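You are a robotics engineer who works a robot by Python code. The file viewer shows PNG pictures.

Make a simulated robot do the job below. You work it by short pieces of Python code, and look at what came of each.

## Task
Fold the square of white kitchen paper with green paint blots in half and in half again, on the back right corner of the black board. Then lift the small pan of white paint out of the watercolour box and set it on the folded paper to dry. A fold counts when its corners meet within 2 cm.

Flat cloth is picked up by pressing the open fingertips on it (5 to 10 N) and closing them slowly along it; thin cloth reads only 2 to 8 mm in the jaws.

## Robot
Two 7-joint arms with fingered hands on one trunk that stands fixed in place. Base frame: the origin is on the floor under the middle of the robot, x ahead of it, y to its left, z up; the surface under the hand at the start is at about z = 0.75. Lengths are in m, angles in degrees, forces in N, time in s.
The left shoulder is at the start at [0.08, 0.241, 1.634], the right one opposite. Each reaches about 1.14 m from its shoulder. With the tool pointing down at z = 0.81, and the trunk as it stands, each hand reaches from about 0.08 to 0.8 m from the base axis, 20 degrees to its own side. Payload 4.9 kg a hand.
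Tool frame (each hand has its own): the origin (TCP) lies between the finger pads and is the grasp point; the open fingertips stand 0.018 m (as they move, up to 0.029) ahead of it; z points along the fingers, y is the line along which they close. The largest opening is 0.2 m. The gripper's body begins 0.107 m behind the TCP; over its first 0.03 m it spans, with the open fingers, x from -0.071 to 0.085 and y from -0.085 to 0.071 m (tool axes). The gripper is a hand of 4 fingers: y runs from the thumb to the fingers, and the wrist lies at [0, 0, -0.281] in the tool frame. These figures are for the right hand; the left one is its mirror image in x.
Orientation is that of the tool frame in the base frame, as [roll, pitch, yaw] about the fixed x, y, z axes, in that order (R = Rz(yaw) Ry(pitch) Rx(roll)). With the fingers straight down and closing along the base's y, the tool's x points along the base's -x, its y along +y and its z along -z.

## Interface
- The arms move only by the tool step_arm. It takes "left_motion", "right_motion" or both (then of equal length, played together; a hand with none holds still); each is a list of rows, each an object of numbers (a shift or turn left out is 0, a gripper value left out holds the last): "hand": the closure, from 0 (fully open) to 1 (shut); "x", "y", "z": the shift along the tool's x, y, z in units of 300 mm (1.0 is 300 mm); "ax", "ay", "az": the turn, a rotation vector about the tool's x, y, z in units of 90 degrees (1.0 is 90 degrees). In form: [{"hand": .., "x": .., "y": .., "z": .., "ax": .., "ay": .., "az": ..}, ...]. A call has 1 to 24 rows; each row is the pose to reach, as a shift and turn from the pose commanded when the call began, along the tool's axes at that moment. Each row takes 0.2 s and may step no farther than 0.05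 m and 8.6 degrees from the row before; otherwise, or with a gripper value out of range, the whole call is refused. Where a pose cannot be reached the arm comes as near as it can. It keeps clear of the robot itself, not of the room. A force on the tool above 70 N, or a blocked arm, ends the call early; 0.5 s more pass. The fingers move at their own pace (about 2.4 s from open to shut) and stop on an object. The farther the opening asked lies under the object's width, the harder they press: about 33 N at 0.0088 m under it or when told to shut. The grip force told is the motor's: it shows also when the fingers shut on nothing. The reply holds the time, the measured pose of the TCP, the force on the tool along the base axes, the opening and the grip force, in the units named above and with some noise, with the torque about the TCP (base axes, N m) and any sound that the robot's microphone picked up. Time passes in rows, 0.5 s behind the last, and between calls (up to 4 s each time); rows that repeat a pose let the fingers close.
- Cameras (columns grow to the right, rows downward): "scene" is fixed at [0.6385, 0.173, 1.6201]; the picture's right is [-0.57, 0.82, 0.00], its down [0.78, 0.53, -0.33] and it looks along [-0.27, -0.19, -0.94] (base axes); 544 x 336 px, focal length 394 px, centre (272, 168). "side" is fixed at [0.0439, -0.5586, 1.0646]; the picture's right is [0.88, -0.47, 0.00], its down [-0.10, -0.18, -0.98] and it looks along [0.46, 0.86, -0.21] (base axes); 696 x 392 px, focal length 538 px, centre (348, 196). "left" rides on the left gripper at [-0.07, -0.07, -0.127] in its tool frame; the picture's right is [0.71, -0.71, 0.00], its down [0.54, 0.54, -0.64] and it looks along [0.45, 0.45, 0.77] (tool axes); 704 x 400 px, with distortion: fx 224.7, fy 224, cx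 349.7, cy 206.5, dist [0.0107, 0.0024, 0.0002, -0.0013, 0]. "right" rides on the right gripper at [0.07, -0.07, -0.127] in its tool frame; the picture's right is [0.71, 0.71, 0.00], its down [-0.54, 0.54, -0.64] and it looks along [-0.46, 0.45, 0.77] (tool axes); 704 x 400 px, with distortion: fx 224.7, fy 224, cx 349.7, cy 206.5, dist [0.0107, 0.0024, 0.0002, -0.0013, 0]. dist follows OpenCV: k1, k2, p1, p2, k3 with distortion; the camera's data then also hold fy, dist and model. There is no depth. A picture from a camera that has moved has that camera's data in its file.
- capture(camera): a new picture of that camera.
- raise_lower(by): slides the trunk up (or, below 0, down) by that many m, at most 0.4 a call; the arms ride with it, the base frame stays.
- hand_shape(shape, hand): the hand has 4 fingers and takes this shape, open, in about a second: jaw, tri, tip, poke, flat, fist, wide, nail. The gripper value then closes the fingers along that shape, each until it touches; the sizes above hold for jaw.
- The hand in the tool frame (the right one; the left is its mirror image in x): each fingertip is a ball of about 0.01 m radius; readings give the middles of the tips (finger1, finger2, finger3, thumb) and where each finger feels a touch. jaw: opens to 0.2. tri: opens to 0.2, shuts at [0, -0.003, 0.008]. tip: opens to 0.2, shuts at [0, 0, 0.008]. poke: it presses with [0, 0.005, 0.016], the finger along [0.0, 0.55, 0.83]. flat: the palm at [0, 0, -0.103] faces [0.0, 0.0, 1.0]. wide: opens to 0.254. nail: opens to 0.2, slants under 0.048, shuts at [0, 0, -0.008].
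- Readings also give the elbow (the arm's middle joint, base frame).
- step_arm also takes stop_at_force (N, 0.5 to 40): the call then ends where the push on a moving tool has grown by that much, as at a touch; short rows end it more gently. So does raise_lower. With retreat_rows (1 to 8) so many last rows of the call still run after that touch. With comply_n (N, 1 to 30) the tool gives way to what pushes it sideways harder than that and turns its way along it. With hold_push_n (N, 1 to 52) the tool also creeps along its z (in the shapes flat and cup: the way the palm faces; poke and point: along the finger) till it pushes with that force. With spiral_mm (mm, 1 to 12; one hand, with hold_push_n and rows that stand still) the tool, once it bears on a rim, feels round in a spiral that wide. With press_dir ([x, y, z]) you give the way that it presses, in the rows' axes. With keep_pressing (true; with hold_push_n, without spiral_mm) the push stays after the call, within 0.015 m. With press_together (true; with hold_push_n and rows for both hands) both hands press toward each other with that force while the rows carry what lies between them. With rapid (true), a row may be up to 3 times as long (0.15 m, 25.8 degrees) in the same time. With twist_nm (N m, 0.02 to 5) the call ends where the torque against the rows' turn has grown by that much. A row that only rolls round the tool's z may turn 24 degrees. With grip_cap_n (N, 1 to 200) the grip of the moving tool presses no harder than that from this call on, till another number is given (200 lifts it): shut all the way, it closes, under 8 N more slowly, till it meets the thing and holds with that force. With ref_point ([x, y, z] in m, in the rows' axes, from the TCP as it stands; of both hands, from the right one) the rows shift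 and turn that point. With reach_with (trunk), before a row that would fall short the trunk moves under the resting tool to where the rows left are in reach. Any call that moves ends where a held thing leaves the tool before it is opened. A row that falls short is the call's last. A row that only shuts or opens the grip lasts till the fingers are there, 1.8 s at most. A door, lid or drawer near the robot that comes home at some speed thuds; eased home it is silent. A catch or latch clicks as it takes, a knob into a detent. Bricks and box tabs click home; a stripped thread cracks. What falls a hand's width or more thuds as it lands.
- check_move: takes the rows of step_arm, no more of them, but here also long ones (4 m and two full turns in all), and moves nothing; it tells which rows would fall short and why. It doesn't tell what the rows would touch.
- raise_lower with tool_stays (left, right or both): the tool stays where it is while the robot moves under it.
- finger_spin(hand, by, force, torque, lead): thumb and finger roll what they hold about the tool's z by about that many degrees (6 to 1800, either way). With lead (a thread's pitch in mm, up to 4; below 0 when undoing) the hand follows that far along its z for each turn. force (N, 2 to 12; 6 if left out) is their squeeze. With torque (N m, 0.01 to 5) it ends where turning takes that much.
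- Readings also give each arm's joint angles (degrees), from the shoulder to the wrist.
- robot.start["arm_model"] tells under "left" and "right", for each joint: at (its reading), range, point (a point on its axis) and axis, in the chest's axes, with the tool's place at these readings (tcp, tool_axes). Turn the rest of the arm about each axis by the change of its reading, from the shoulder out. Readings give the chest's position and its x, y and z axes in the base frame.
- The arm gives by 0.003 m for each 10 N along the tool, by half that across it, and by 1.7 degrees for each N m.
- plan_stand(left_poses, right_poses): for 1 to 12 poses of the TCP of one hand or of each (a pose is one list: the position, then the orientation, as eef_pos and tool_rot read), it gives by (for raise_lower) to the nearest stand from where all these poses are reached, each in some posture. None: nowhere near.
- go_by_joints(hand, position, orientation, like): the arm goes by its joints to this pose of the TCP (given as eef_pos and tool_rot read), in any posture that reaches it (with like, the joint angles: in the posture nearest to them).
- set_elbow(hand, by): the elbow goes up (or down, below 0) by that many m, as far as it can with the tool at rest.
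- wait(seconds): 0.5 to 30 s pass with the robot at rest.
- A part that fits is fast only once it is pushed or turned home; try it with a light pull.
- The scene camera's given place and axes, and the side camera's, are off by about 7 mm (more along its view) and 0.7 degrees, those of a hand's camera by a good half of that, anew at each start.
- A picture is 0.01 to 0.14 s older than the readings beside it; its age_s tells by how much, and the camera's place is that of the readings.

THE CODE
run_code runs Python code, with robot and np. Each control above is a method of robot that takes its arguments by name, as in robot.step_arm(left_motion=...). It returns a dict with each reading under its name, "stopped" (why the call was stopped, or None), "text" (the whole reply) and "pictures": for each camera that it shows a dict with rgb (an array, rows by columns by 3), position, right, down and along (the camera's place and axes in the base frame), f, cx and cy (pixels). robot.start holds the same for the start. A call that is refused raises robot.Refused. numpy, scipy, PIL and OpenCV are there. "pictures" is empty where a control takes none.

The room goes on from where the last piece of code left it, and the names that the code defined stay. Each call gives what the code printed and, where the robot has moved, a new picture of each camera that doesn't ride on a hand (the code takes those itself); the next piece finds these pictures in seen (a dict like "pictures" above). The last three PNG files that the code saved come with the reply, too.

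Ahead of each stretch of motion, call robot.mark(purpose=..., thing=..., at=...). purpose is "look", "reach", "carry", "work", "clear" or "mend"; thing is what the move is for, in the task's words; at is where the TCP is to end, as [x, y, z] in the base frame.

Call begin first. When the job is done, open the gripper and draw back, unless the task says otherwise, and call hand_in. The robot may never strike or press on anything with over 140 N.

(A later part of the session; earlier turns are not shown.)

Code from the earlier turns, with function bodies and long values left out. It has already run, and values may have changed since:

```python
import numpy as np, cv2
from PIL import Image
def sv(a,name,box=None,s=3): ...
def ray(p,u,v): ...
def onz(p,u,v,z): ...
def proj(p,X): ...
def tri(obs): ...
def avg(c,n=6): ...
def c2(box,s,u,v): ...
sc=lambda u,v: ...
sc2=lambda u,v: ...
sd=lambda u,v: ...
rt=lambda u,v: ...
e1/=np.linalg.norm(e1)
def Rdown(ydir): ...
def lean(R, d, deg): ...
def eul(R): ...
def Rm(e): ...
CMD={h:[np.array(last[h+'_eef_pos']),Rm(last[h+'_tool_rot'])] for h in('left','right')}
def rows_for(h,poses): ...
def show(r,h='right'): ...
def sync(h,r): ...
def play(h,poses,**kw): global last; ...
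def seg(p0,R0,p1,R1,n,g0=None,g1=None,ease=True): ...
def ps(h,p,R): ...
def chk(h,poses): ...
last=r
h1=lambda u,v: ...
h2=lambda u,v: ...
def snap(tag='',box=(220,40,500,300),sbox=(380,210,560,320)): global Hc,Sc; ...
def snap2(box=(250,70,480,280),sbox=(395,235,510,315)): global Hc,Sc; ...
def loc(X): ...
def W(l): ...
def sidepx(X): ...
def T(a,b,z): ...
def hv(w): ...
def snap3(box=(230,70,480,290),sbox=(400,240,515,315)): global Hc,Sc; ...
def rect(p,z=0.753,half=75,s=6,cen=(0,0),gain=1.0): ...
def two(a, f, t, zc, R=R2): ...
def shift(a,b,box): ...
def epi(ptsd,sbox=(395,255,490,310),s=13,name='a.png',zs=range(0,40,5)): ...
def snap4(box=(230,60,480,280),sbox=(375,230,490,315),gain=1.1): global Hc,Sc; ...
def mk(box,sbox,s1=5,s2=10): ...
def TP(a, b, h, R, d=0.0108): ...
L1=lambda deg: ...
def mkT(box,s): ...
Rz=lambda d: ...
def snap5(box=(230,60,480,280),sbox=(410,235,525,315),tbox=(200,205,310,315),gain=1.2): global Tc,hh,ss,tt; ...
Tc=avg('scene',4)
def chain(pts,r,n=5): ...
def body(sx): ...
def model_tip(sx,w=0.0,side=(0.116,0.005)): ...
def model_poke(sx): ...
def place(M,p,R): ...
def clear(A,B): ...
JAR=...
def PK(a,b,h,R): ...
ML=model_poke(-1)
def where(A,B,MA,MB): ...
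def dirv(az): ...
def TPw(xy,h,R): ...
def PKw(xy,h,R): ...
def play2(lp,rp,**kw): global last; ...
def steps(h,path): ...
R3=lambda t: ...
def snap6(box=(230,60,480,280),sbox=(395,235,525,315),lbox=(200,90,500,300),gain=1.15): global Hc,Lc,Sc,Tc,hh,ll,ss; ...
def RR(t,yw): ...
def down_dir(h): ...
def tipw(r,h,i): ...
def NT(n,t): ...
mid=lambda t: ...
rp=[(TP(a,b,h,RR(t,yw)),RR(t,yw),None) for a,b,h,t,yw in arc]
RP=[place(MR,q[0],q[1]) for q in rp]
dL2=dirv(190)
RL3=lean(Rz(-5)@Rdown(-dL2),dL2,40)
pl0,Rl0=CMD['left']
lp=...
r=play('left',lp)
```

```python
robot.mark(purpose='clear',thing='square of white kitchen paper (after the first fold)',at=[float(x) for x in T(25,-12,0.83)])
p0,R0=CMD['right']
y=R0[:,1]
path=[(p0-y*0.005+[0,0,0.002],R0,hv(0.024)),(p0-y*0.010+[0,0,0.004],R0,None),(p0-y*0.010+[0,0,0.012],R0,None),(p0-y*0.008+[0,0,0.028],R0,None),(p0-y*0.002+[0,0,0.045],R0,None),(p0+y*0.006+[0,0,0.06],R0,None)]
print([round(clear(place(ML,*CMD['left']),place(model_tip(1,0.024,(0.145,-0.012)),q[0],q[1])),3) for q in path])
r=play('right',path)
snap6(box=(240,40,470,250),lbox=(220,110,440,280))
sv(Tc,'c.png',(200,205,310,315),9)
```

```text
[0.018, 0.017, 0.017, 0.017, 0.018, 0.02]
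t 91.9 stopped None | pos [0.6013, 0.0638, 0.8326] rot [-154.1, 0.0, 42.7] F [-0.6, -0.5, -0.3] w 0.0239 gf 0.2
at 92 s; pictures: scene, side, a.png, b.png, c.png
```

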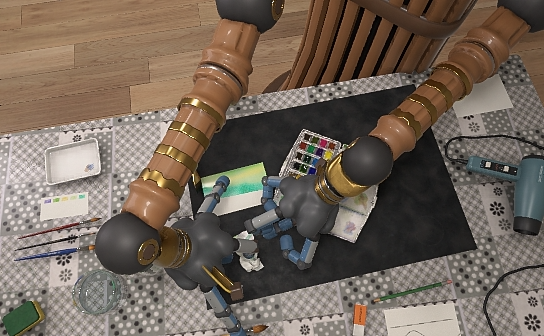

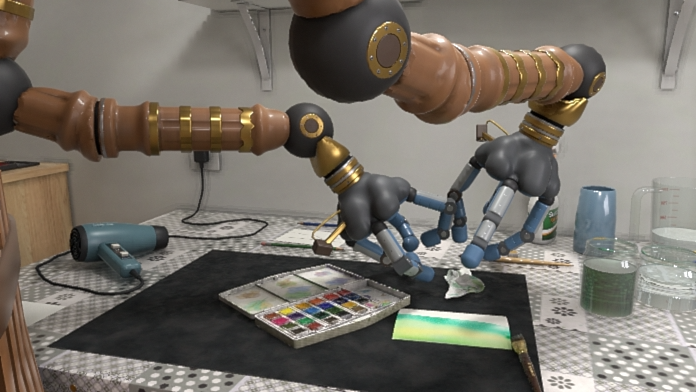

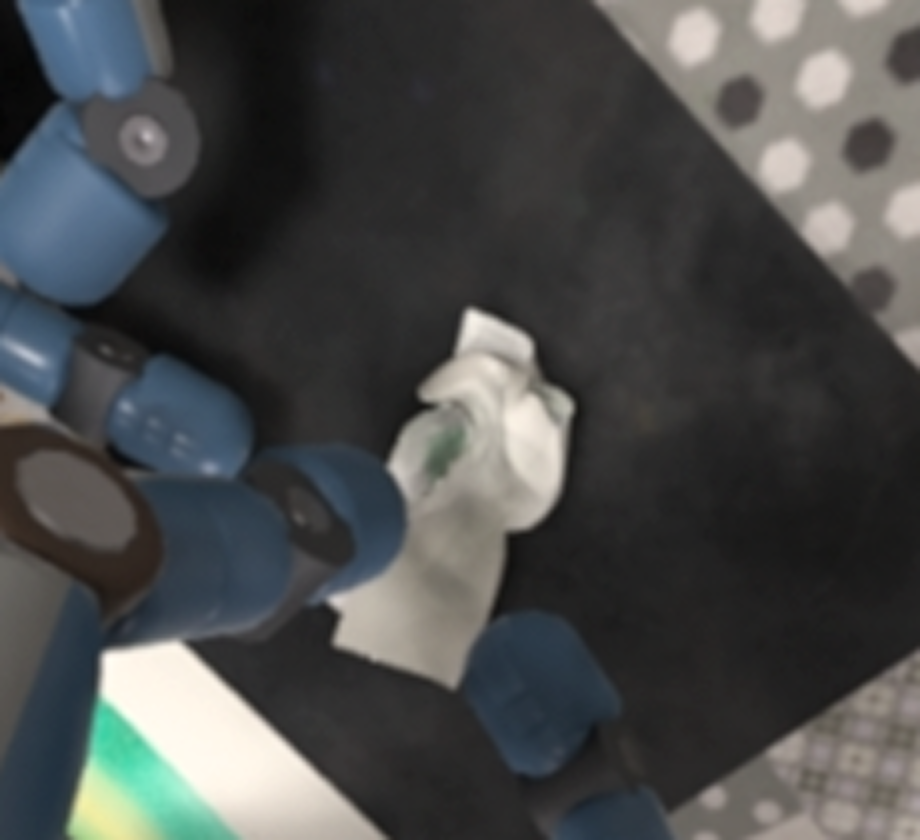

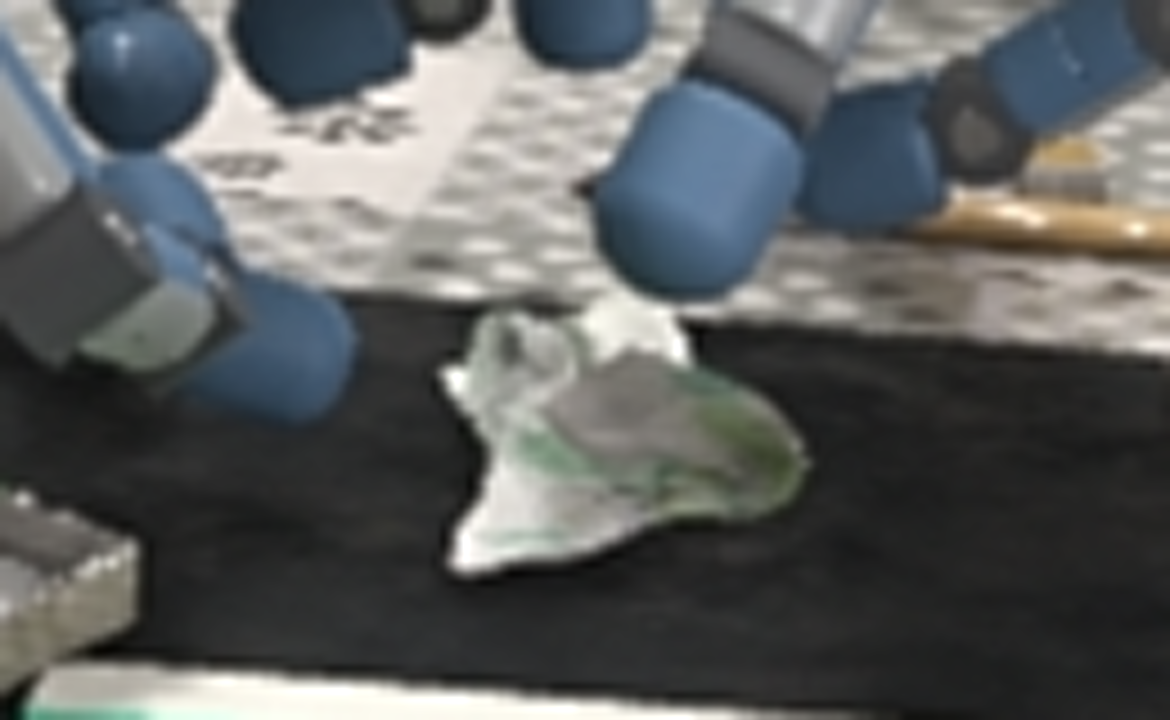

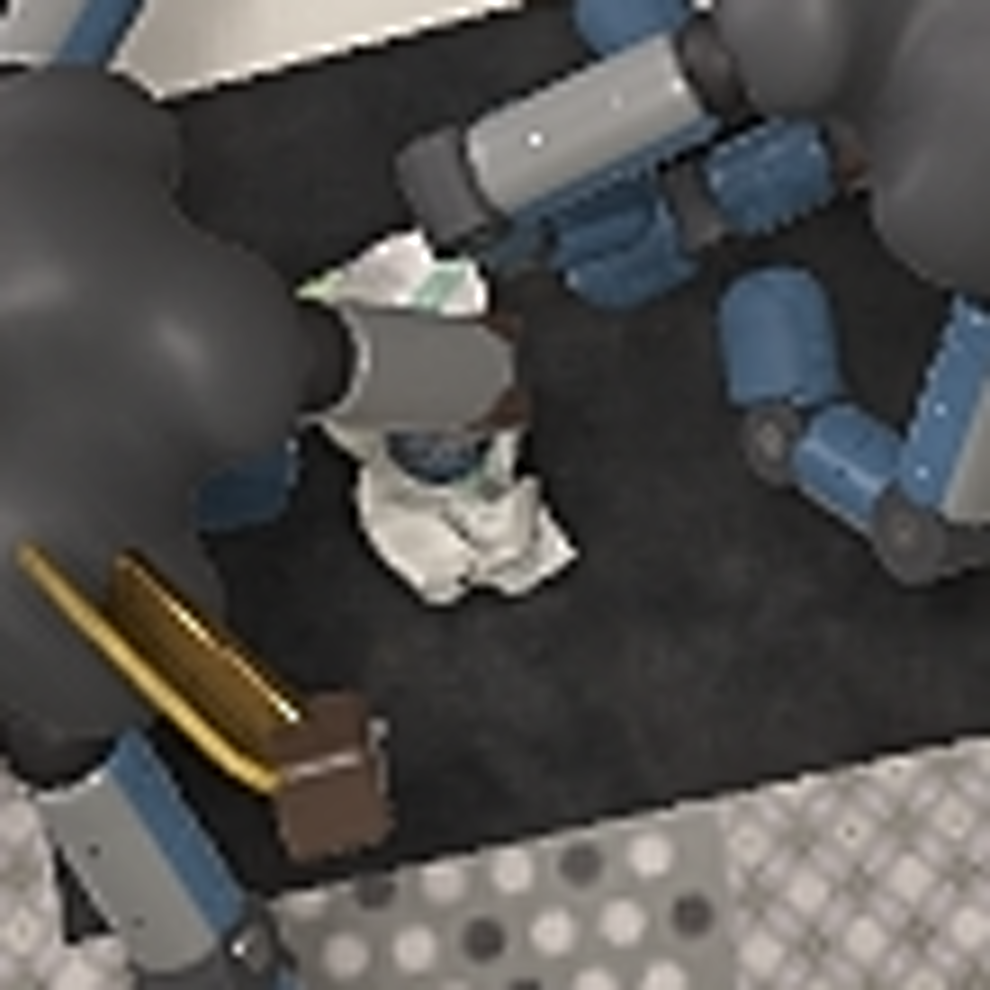

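```python
Hc=avg('right',12);Sc=avg('side',12);Lc=avg('left',8)
def enh(p,box,s,name,lo=60,g=1.7,sharp=0.8):
    a=p['rgb'][box[1]:box[3],box[0]:box[2]].astype(np.float32)
    a=a+sharp*(a-cv2.GaussianBlur(a,(0,0),1.2))
    a=cv2.resize(a,None,fx=s,fy=s,interpolation=cv2.INTER_CUBIC)
    Image.fromarray(np.clip((a-lo)*g+20,0,255).astype(np.uint8)).save(name)
enh(Hc,(305,105,400,220),11,'a.png',40,1.2)
enh(Sc,(435,258,495,305),20,'b.png',30,1.05)
sv(Lc,'c.png',(250,110,420,260),7)
```

```text
at 92 s; pictures: a.png, b.png, c.png
```

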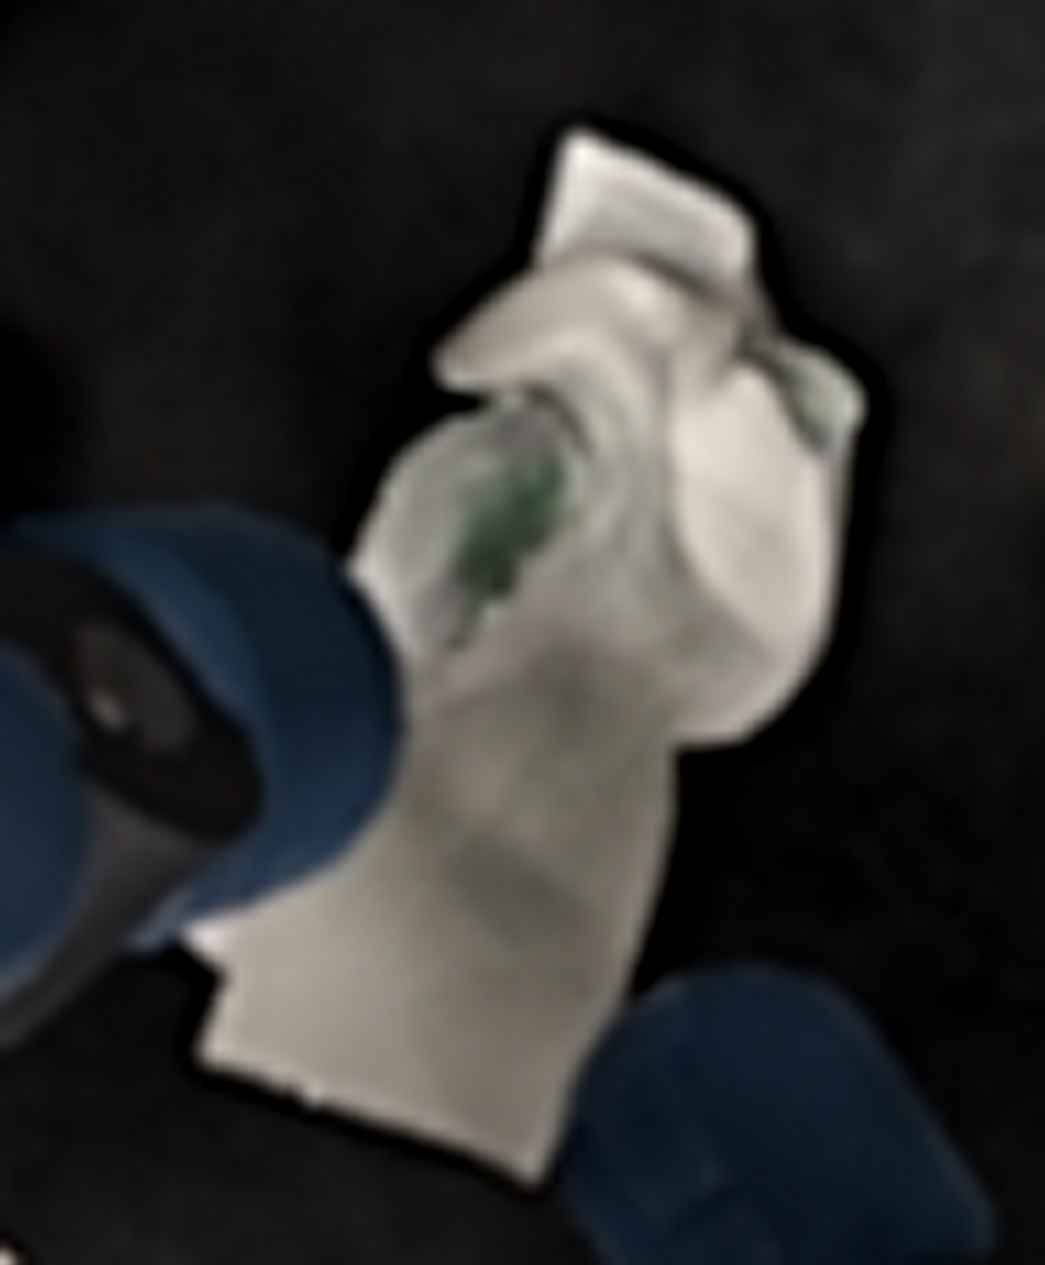

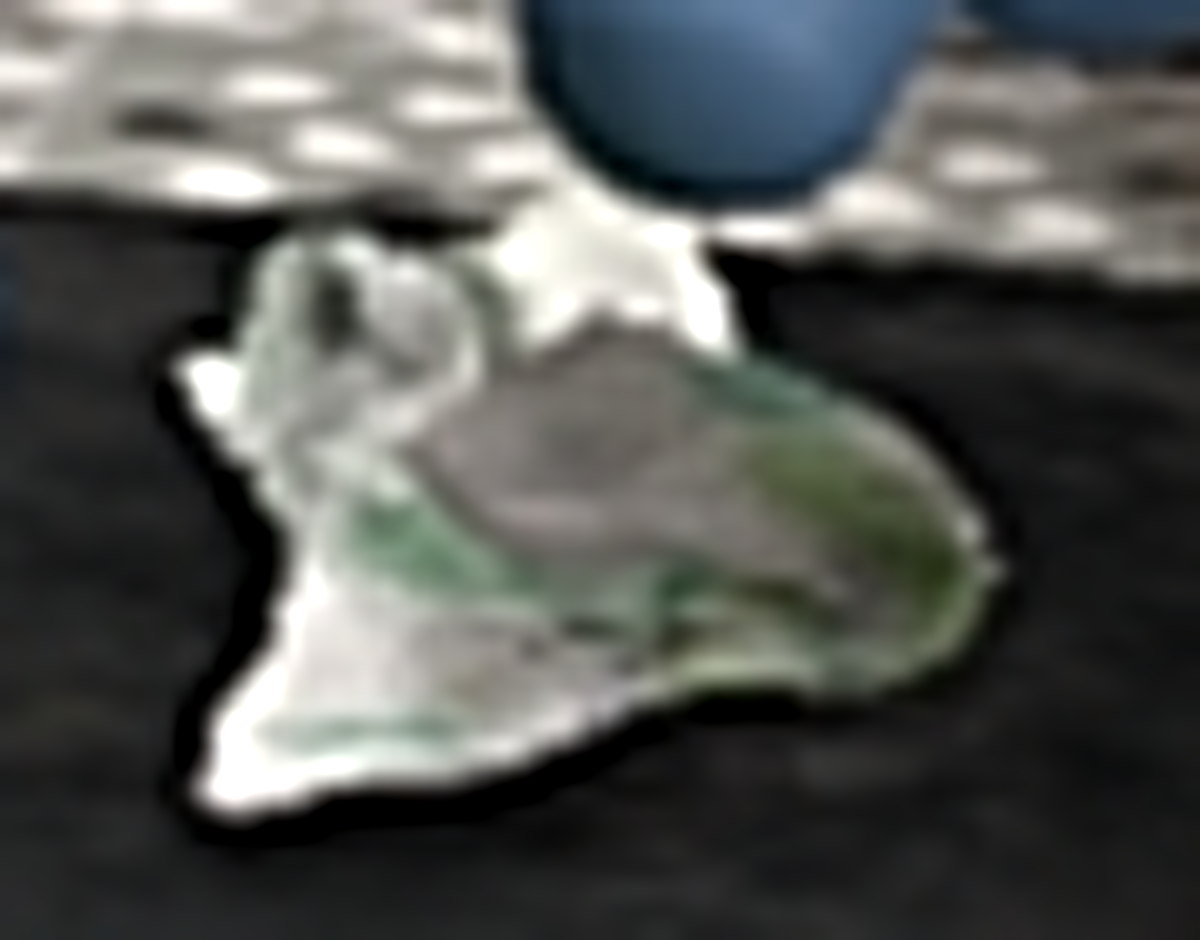

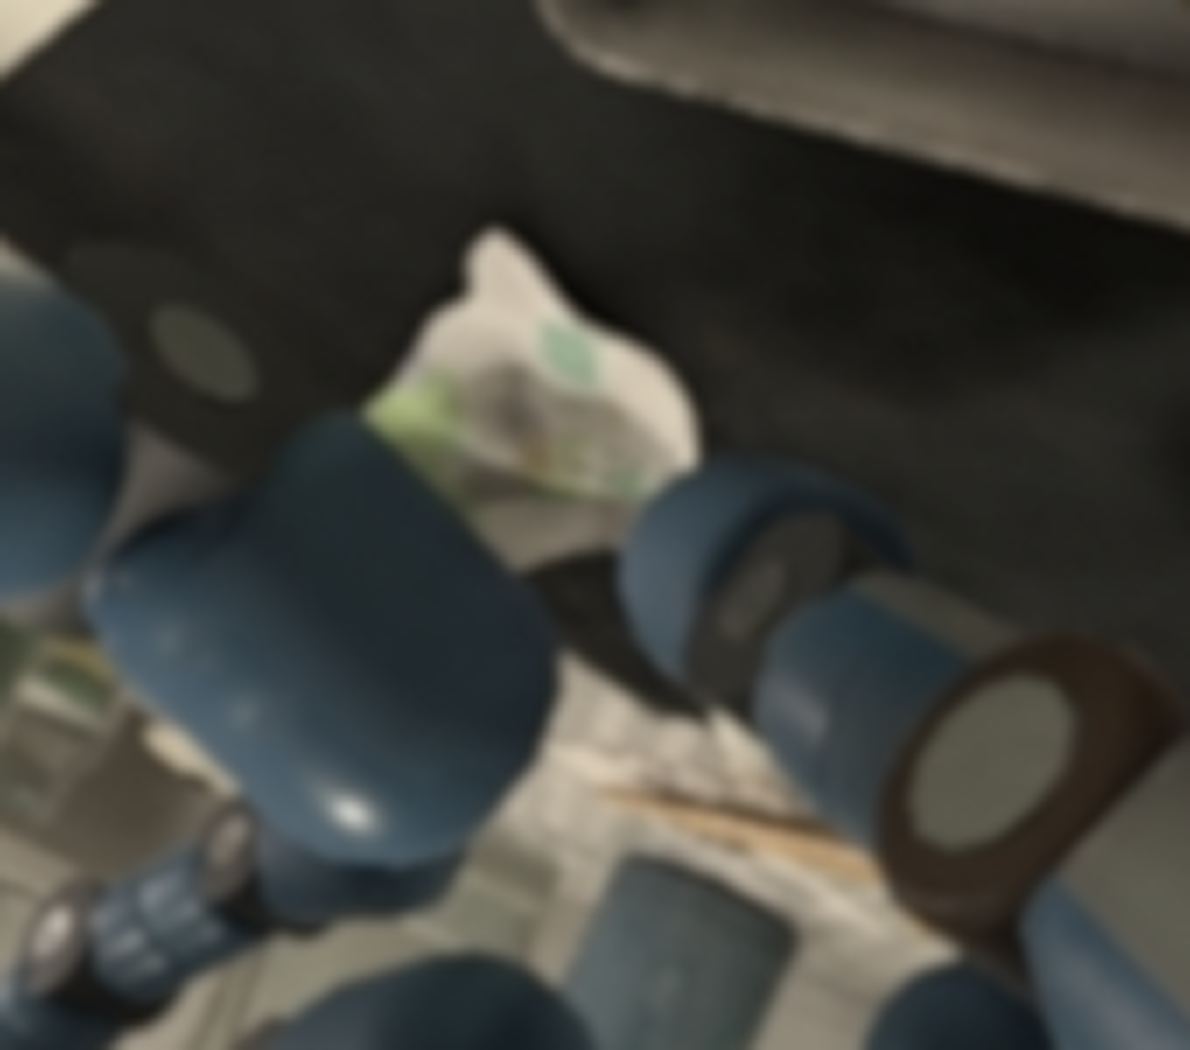

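```python
hh,ss=mk((305,105),(435,258),11,20);tt=mkT((200,205),9);L_=Lc;ll=lambda u,v:(L_,*c2((250,110),7,u,v))
for k,o in {'A':[hh(578,130),ss(180,365),tt(578,550)],'B':[hh(438,365),tt(530,480)],'C':[hh(203,1055),ss(620,320)],'apexF':[hh(540,1185),ss(995,570)],'D':[ss(205,800),ll(495,228)],'bulge':[hh(865,400),tt(435,602)],'round':[hh(505,540),ss(410,540)],'AB1':[hh(750,220),tt(510,595)],'bulge2':[hh(800,690),tt(362,510)]}.items():
    x,e=tri(o);print(k,loc(x).round(1),e)
epi({'B':(438,365),'b2':(600,255),'b3':(560,400),'b4':(740,365),'b5':(865,400),'b6':(750,500),'b7':(800,690),'c':(203,1055),'c2':(420,720),'m':(600,680)},sbox=(430,250,500,305),s=17,zs=range(0,45,5))
Image.fromarray(rect(Hc,0.765,s=7,half=65,gain=1.1,cen=(15,-20))).save('b.png')
```

```text
A [-11.5  17.7   4. ] [0.0013, 0.0005, 0.001]
B [-5.1 -0.8 17.1] [0.0002, 0.0002]
C [ 20.8 -55.3  36.3] [0.0008, 0.0008]
apexF [ 50.2 -51.9  17.2] [0.0001, 0.0001]
D [ -7.6 -69.    1.2] [0.0002, 0.0002]
bulge [23.7 19.3  8. ] [0.0002, 0.0002]
round [  6.8 -13.    1.9] [0.0003, 0.0003]
AB1 [ 6.3 22.9  5.9] [0.0005, 0.0005]
bulge2 [ 35.9  -8.8 -14.7] [0.0001, 0.0001]
B [array([-9., -6.,  0.]), array([-7., -3., 10.]), array([-4., -0., 20.]), array([-2.,  3., 30.])]
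b2 [array([-3., 11.,  0.]), array([-1., 13., 10.]), array([ 1., 16., 20.]), array([ 3., 18., 30.])]
b3 [array([ 2., -0.,  0.]), array([ 4.,  2., 10.]), array([ 5.,  5., 20.]), array([ 7.,  7., 30.])]
b4 [array([13., 13.,  0.]), array([14., 15., 10.]), array([15., 17., 20.]), array([16., 19., 30.])]
b5 [array([23., 18.,  0.]), array([24., 20., 10.]), array([24., 22., 20.]), array([25., 23., 30.])]
b6 [array([21.,  5.,  0.]), array([22.,  7., 10.]), array([23.,  9., 20.]), array([24., 12., 30.])]
b7 [array([36., -5.,  0.]), array([36., -2., 10.]), array([36.,  1., 20.]), array([37.,  4., 30.])]
c [array([ 16., -77.,   0.]), array([ 17., -71.,  10.]), array([ 18., -65.,  20.]), array([ 19., -59.,  30.])]
c2 [array([ 11., -33.,   0.]), array([ 12., -29.,  10.]), array([ 14., -25.,  20.]), array([ 15., -21.,  30.])]
m [array([ 22., -17.,   0.]), array([ 22., -14.,  10.]), array([ 23., -11.,  20.]), array([24., -7., 30.])]
at 92 s; pictures: a.png, b.png
```

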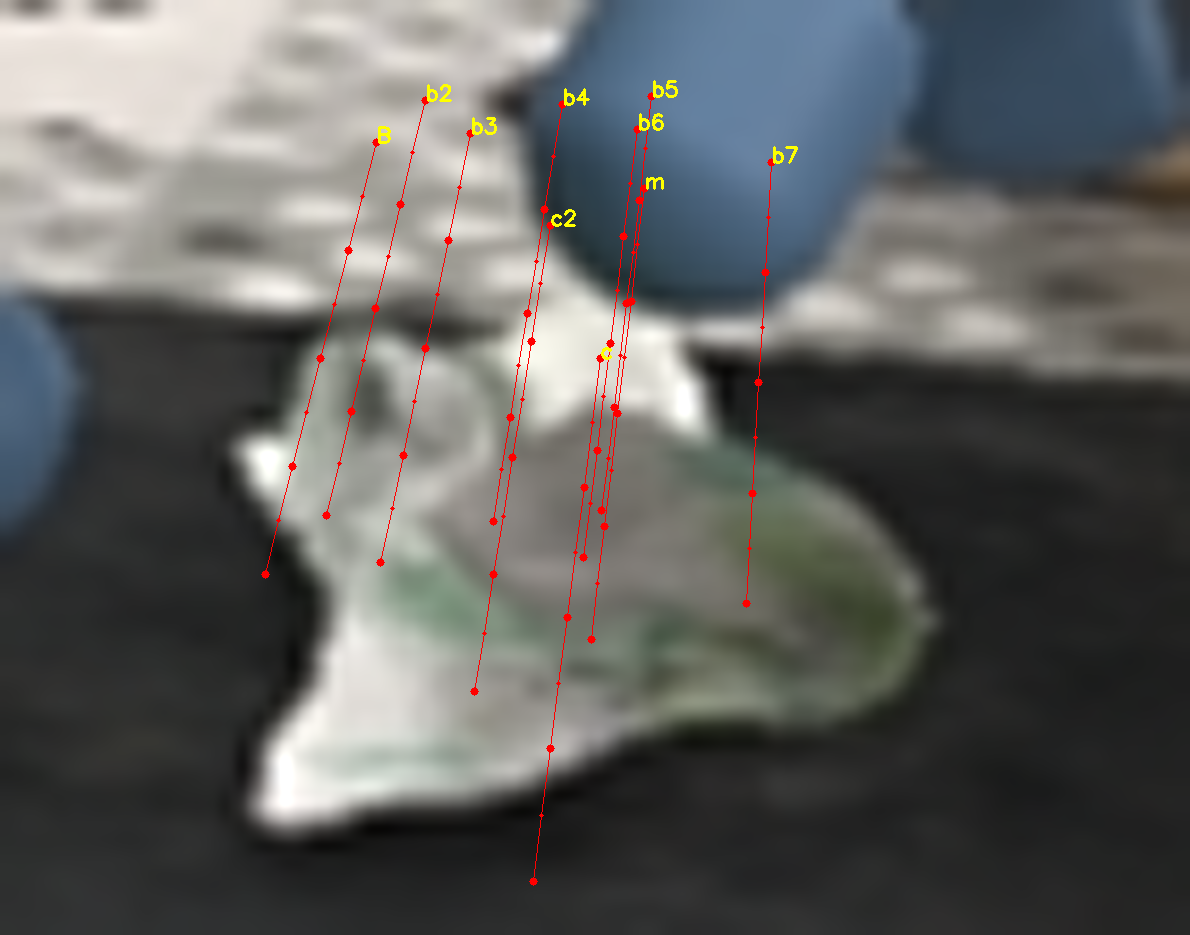

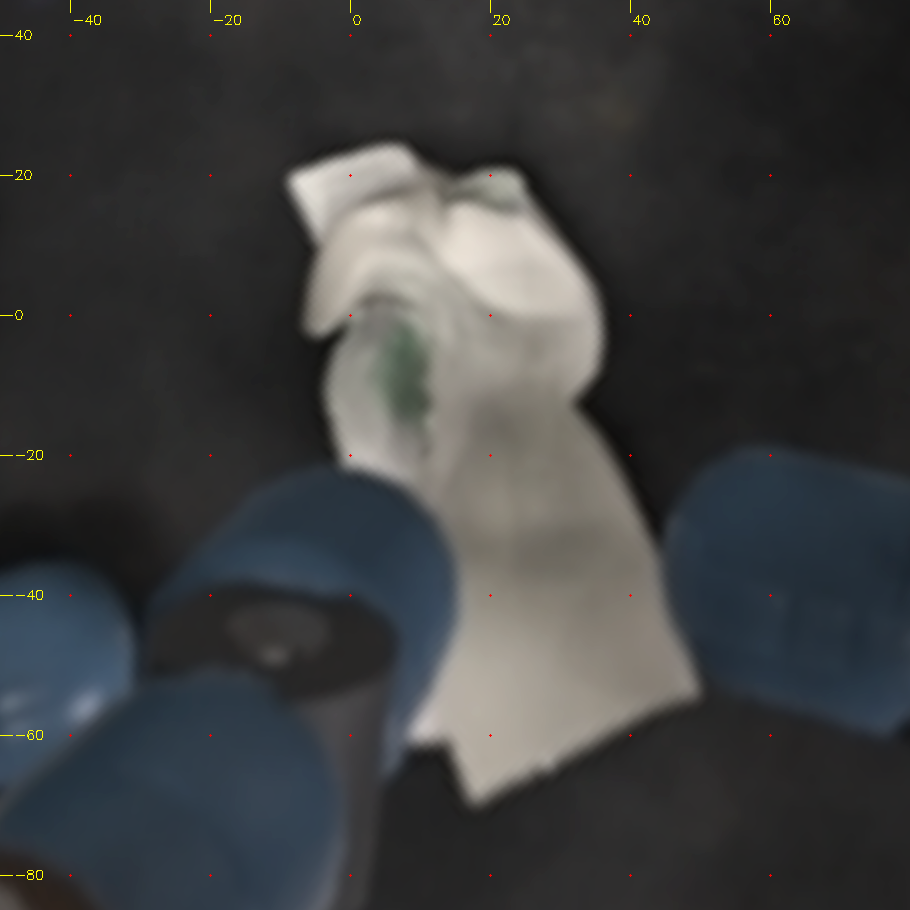

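```python
MRp=model_poke(1)
BOXP=[T(*q,0.752)[:2] for q in [(-57,-94),(-132,-37),(-205,20),(-330,-120),(-168,-240)]]
from matplotlib.path import Path as MPath
```

```text
Traceback (most recent call last):
  File "code67", line 4, in <module>
    from matplotlib.path import Path as MPath
ModuleNotFoundError: No module named 'matplotlib'
at 92 s; pictures: none, as the robot has not moved
```

```python
MRp=model_poke(1)
BOXP=np.array([T(*q,0.752)[:2] for q in [(-55,-94),(-132,-35),(-205,22),(-330,-120),(-168,-240)]],np.float32)
def floorclear(A,tip,far=0.03):
    m=np.linalg.norm(A[:,:3]-tip,axis=1)>far;B=A[m];B=B[B[:,2]-B[:,3]<0.80]
    if len(B)==0: return 0.05
    out=[]
    for q in B:
        l=loc(q[:3]);z=0.752
        if cv2.pointPolygonTest(BOXP*1000,(float(q[0]*1000),float(q[1]*1000)),True)>-q[3]*1000*0.7: z=0.766
        if l[1]>112 and l[0]>5: z=0.765
        out.append(q[2]-q[3]-z)
    return float(min(out))
def poseL(az,lam,spin): d=dirv(az);return lean(Rz(spin)@Rdown(-d),d,lam)
def poseR(az,lam,yw): return lean(Rz(yw)@Rdown(e1),dirv(az),lam)
def evalp(pairs,RL_,RR_):
    hands=[];env=[]
    for l,r_ in pairs:
        A=place(ML,PK(*l,RL_),RL_);B=place(MRp,PK(*r_,RR_),RR_)
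        hands.append(clear(A,B));env.append(min(floorclear(A,T(l[0],l[1],0.752+l[2]/1000)),floorclear(B,T(r_[0],r_[1],0.752+r_[2]/1000)),clear(B,JAR)-0.005))
    return np.round(hands,3),np.round(env,3)
pairs=[((2,-35,11),(12,-60,14)),((-45,-10,11),(10,-10,12)),((-45,-42,11),(50,-42,11)),((-45,0,11),(50,0,11)),((-45,45,11),(50,45,11)),((-42,45,11),(-42,-42,11)),((0,45,11),(0,-42,11)),((45,45,11),(45,-42,11)),((-45,45,11),(48,-42,11))]
out=[]
for L in[(190,40,-5),(175,40,0),(165,40,10),(150,40,10),(135,40,0)]:
  for az in(0,-25,-50):
    for lam in(15,24):
      for yw in(-60,-45,-30,-15,0):
        h,e=evalp(pairs,poseL(*L),poseR(az,lam,yw));out.append((min(h[1:].min(),e[1:].min()+0.004),L,(az,lam,yw),h,e))
out.sort(key=lambda q:-q[0])
for q in out[:8]: print(q)
out.sort(key=lambda q:-min(q[3][0],q[4][0]))
for q in out[:5]: print(q)
```

```text
(np.float64(0.014), (175, 40, 0), (-25, 24, -45), array([-0.015,  0.014,  0.048,  0.048,  0.048,  0.014,  0.014,  0.014,
        0.075]), array([0.01, 0.01, 0.01, 0.01, 0.01, 0.01, 0.01, 0.01, 0.01]))
(np.float64(0.014), (165, 40, 10), (-25, 24, -60), array([-0.014,  0.016,  0.036,  0.036,  0.036,  0.019,  0.019,  0.019,
        0.081]), array([0.01, 0.01, 0.01, 0.01, 0.01, 0.01, 0.01, 0.01, 0.01]))
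(np.float64(0.014), (135, 40, 0), (0, 24, -30), array([-0.019,  0.024,  0.057,  0.057,  0.057,  0.016,  0.016,  0.016,
        0.064]), array([0.01, 0.01, 0.01, 0.01, 0.01, 0.01, 0.01, 0.01, 0.01]))
(np.float64(0.014), (135, 40, 0), (-25, 24, -45), array([-0.019,  0.017,  0.045,  0.045,  0.045,  0.028,  0.028,  0.028,
        0.071]), array([0.01, 0.01, 0.01, 0.01, 0.01, 0.01, 0.01, 0.01, 0.01]))
(np.float64(0.014), (135, 40, 0), (-25, 24, -30), array([-0.011,  0.016,  0.053,  0.053,  0.053,  0.022,  0.022,  0.022,
        0.071]), array([0.01, 0.01, 0.01, 0.01, 0.01, 0.01, 0.01, 0.01, 0.01]))
(np.float64(0.014), (135, 40, 0), (-50, 24, -45), array([-0.01 ,  0.014,  0.046,  0.046,  0.046,  0.032,  0.032,  0.032,
        0.072]), array([0.01, 0.01, 0.01, 0.01, 0.01, 0.01, 0.01, 0.01, 0.01]))
(np.float64(0.013), (175, 40, 0), (-50, 24, -60), array([-0.013,  0.013,  0.034,  0.034,  0.034,  0.016,  0.016,  0.016,
        0.079]), array([0.01, 0.01, 0.01, 0.01, 0.01, 0.01, 0.01, 0.01, 0.01]))
(np.float64(0.013), (150, 40, 10), (0, 24, -45), array([-0.017,  0.015,  0.042,  0.042,  0.042,  0.013,  0.013,  0.013,
        0.065]), array([0.01, 0.01, 0.01, 0.01, 0.01, 0.01, 0.01, 0.01, 0.01]))
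(np.float64(-0.004), (165, 40, 10), (-50, 24, -30), array([ 0.004, -0.004,  0.032,  0.032,  0.032,  0.016,  0.016,  0.016,
        0.081]), array([0.01, 0.01, 0.01, 0.01, 0.01, 0.01, 0.01, 0.01, 0.01]))
(np.float64(-0.007), (175, 40, 0), (-50, 24, -30), array([ 0.003, -0.007,  0.031,  0.031,  0.031,  0.012,  0.012,  0.012,
        0.078]), array([0.01, 0.01, 0.01, 0.01, 0.01, 0.01, 0.01, 0.01, 0.01]))
(np.float64(0.001), (165, 40, 10), (-25, 24, -30), array([0.002, 0.001, 0.04 , 0.04 , 0.04 , 0.017, 0.017, 0.017, 0.081]), array([0.01, 0.01, 0.01, 0.01, 0.01, 0.01, 0.01, 0.01, 0.01]))
(np.float64(-0.009), (150, 40, 10), (-50, 24, -30), array([ 0.002, -0.009,  0.029,  0.029,  0.029,  0.027,  0.027,  0.027,
        0.077]), array([0.01, 0.01, 0.01, 0.01, 0.01, 0.01, 0.01, 0.01, 0.01]))
(np.float64(-0.001), (165, 40, 10), (-50, 24, -45), array([ 0.001, -0.001,  0.038,  0.038,  0.038,  0.017,  0.017,  0.017,
        0.083]), array([0.01, 0.01, 0.01, 0.01, 0.01, 0.01, 0.01, 0.01, 0.01]))
at 92 s; pictures: none, as the robot has not moved
```

```python
import time
print(CMD)
snap6()
```

```text
{'left': [array([0.5207, 0.0887, 0.7906]), array([[ 0.5461,  0.6226,  0.5604],
       [ 0.8358, -0.4497, -0.3148],
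       [ 0.056 ,  0.6403, -0.766 ]])], 'right': [array([0.6012, 0.0644, 0.8352]), array([[ 0.7352,  0.6092, -0.2971],
       [ 0.6778, -0.6608,  0.3223],
       [-0.    , -0.4384, -0.8988]])]}
at 92 s; pictures: a.png, b.png, c.png
```

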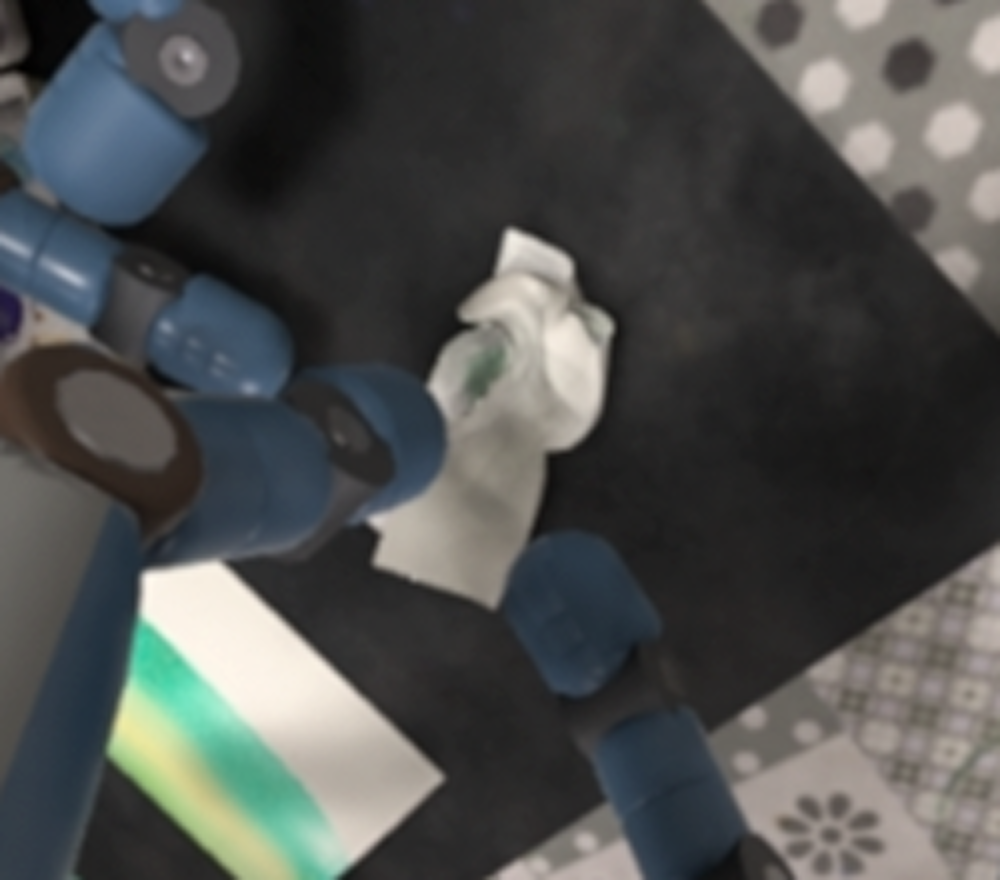

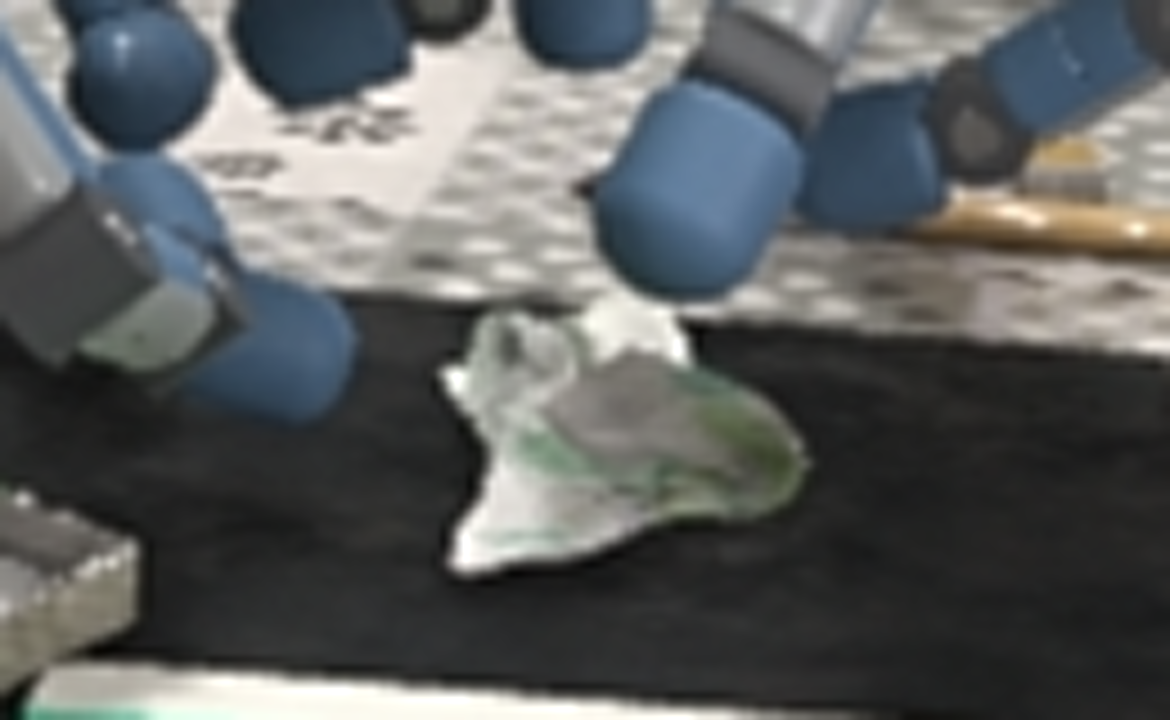

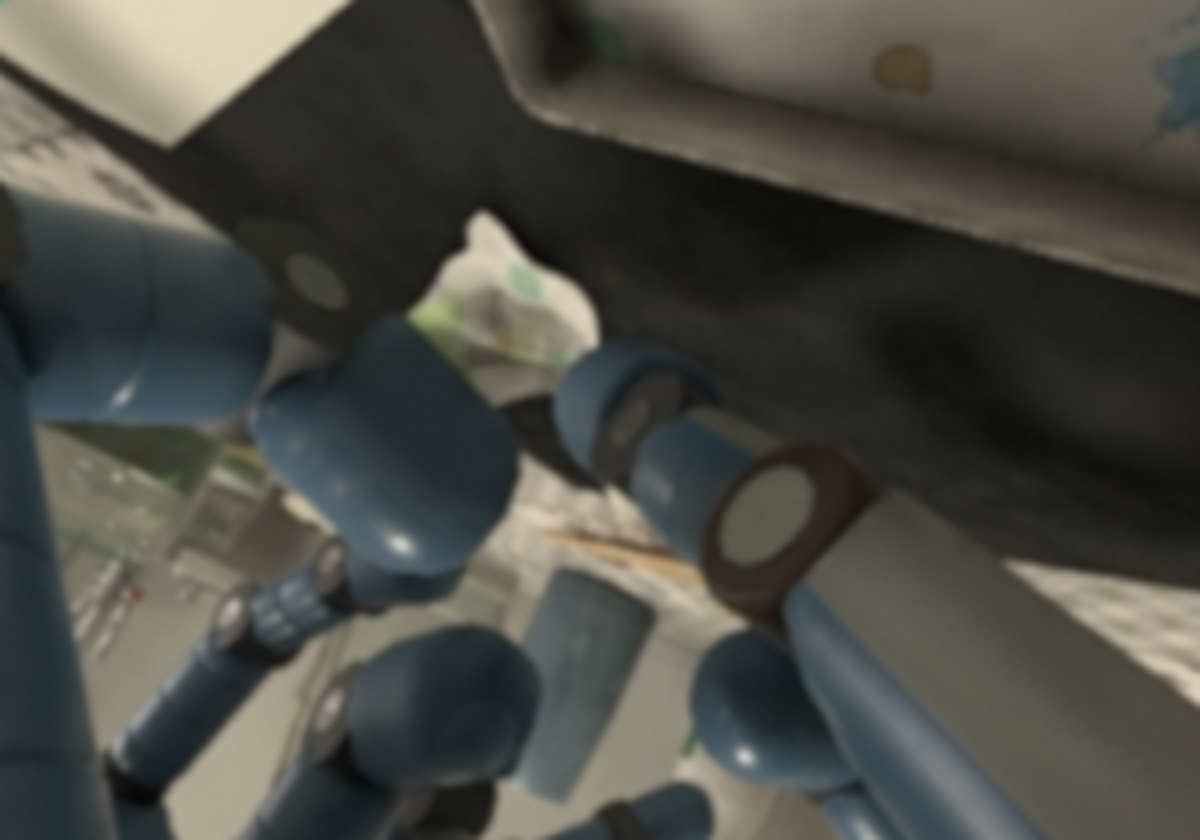

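```python
sv(Tc,'a.png',None,2.5); sv(Sc,'b.png',None,2); sv(Hc,'c.png',None,2)
np.set_printoptions(precision=4,suppress=True)
print(ML.shape,MRp.shape); print(MRp)
r=robot.wait(seconds=0.5) if False else last
print(last['text'])
```

```text
(71, 4) (71, 4)
[[ 0.048   0.     -0.128   0.024 ]
 [ 0.      0.048  -0.128   0.024 ]
 [-0.048   0.     -0.128   0.024 ]
 [-0.     -0.048  -0.128   0.024 ]
 [ 0.      0.     -0.145   0.05  ]
 [ 0.      0.     -0.17    0.042 ]
 [ 0.      0.     -0.21    0.036 ]
 [ 0.      0.     -0.245   0.045 ]
 [ 0.      0.     -0.285   0.058 ]
 [ 0.076  -0.076  -0.14    0.02  ]
 [ 0.05   -0.05   -0.145   0.01  ]
 [ 0.     -0.058  -0.112   0.011 ]
 [ 0.     -0.0528 -0.0965  0.011 ]
 [ 0.     -0.0475 -0.081   0.011 ]
 [ 0.     -0.0422 -0.0655  0.011 ]
 [ 0.     -0.037  -0.05    0.011 ]
 [ 0.     -0.037  -0.05    0.011 ]
 [ 0.     -0.0312 -0.041   0.011 ]
 [ 0.     -0.0255 -0.032   0.011 ]
 [ 0.     -0.0198 -0.023   0.011 ]
 [ 0.     -0.014  -0.014   0.011 ]
 [ 0.     -0.014  -0.014   0.011 ]
 [ 0.     -0.0101 -0.0087  0.011 ]
 [ 0.     -0.0062 -0.0033  0.011 ]
 [ 0.     -0.0023  0.0021  0.011 ]
 [ 0.      0.0016  0.0074  0.011 ]
 [ 0.058   0.     -0.112   0.0115]
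 [ 0.0665  0.     -0.0995  0.0115]
 [ 0.075   0.     -0.087   0.0115]
 [ 0.0835  0.     -0.0745  0.0115]
 [ 0.092   0.     -0.062   0.0115]
 [ 0.092   0.     -0.062   0.0115]
 [ 0.0835  0.     -0.054   0.0115]
 [ 0.075   0.     -0.046   0.0115]
 [ 0.0665  0.     -0.038   0.0115]
 [ 0.058   0.     -0.03    0.0115]
 [ 0.058   0.     -0.03    0.0115]
 [ 0.0518  0.     -0.0318  0.0115]
 [ 0.0455  0.     -0.0335  0.0115]
 [ 0.0393  0.     -0.0352  0.0115]
 [ 0.033   0.     -0.037   0.0115]
 [-0.058   0.     -0.112   0.0115]
 [-0.0665  0.     -0.0995  0.0115]
 [-0.075   0.     -0.087   0.0115]
 [-0.0835  0.     -0.0745  0.0115]
 [-0.092   0.     -0.062   0.0115]
 [-0.092   0.     -0.062   0.0115]
 [-0.0835  0.     -0.054   0.0115]
 [-0.075   0.     -0.046   0.0115]
 [-0.0665  0.     -0.038   0.0115]
 [-0.058   0.     -0.03    0.0115]
 [-0.058   0.     -0.03    0.0115]
 [-0.0518  0.     -0.0318  0.0115]
 [-0.0455  0.     -0.0335  0.0115]
 [-0.0393  0.     -0.0352  0.0115]
 [-0.033   0.     -0.037   0.0115]
 [ 0.      0.058  -0.112   0.0115]
 [ 0.      0.0665 -0.0995  0.0115]
 [ 0.      0.075  -0.087   0.0115]
 [ 0.      0.0835 -0.0745  0.0115]
 [ 0.      0.092  -0.062   0.0115]
 [ 0.      0.092  -0.062   0.0115]
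 [ 0.      0.0835 -0.054   0.0115]
 [ 0.      0.075  -0.046   0.0115]
 [ 0.      0.0665 -0.038   0.0115]
 [ 0.      0.058  -0.03    0.0115]
 [ 0.      0.058  -0.03    0.0115]
 [ 0.      0.0518 -0.0318  0.0115]
 [ 0.      0.0455 -0.0335  0.0115]
 [ 0.      0.0393 -0.0352  0.0115]
 [ 0.      0.033  -0.037   0.0115]]
t: 91.9
left_eef_pos: [0.5187, 0.0903, 0.7896]
left_tool_rot: [140.1, -3.1, 56.9]
left_ft_force: [0.2, 0.1, 0.6]
left_torque: [0.0, -0.03, -0.03]
left_grip_width: 0.0002
left_finger_force: 0.1
left_shape: poke
left_fingertips: [[-0.0329, 0.0003, -0.0385], [-0.0002, 0.0331, -0.0389], [0.0338, 0.0001, -0.0392], [0.0003, -0.0003, 0.0076]]
left_joint angles: [-11.1, -21.3, -1.1, 109.2, 13.7, -50.0, -27.3]
left_elbow: [-0.0406, 0.2624, 1.0603]
right_eef_pos: [0.6013, 0.0638, 0.8326]
right_tool_rot: [-154.1, 0.0, 42.7]
right_ft_force: [-0.6, -0.5, -0.3]
right_torque: [0.0, 0.01, 0.0]
right_grip_width: 0.0239
right_finger_force: 0.2
right_shape: tip
right_fingertips: [[0.1457, 0.0003, -0.0137], [0.001, 0.022, 0.0087], [-0.1465, 0.0003, -0.0131], [-0.0004, -0.0226, 0.0078]]
right_joint angles: [-37.2, 26.3, 27.8, 68.9, 10.9, -105.1, 62.3]
right_elbow: [0.2758, -0.1161, 1.1072]
right joints allow a turn about the tool's z of: [150.0, -250.0]
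trunk travel left (down, up): [-0.512, 0.328]
chest position: [0.0044, 0.0004, 1.4932]
chest axes: [[1.0, 0.0, -0.0028], [0.0, 1.0, -0.0007], [0.0028, 0.0007, 1.0]]
at 92 s; pictures: a.png, b.png, c.png
```

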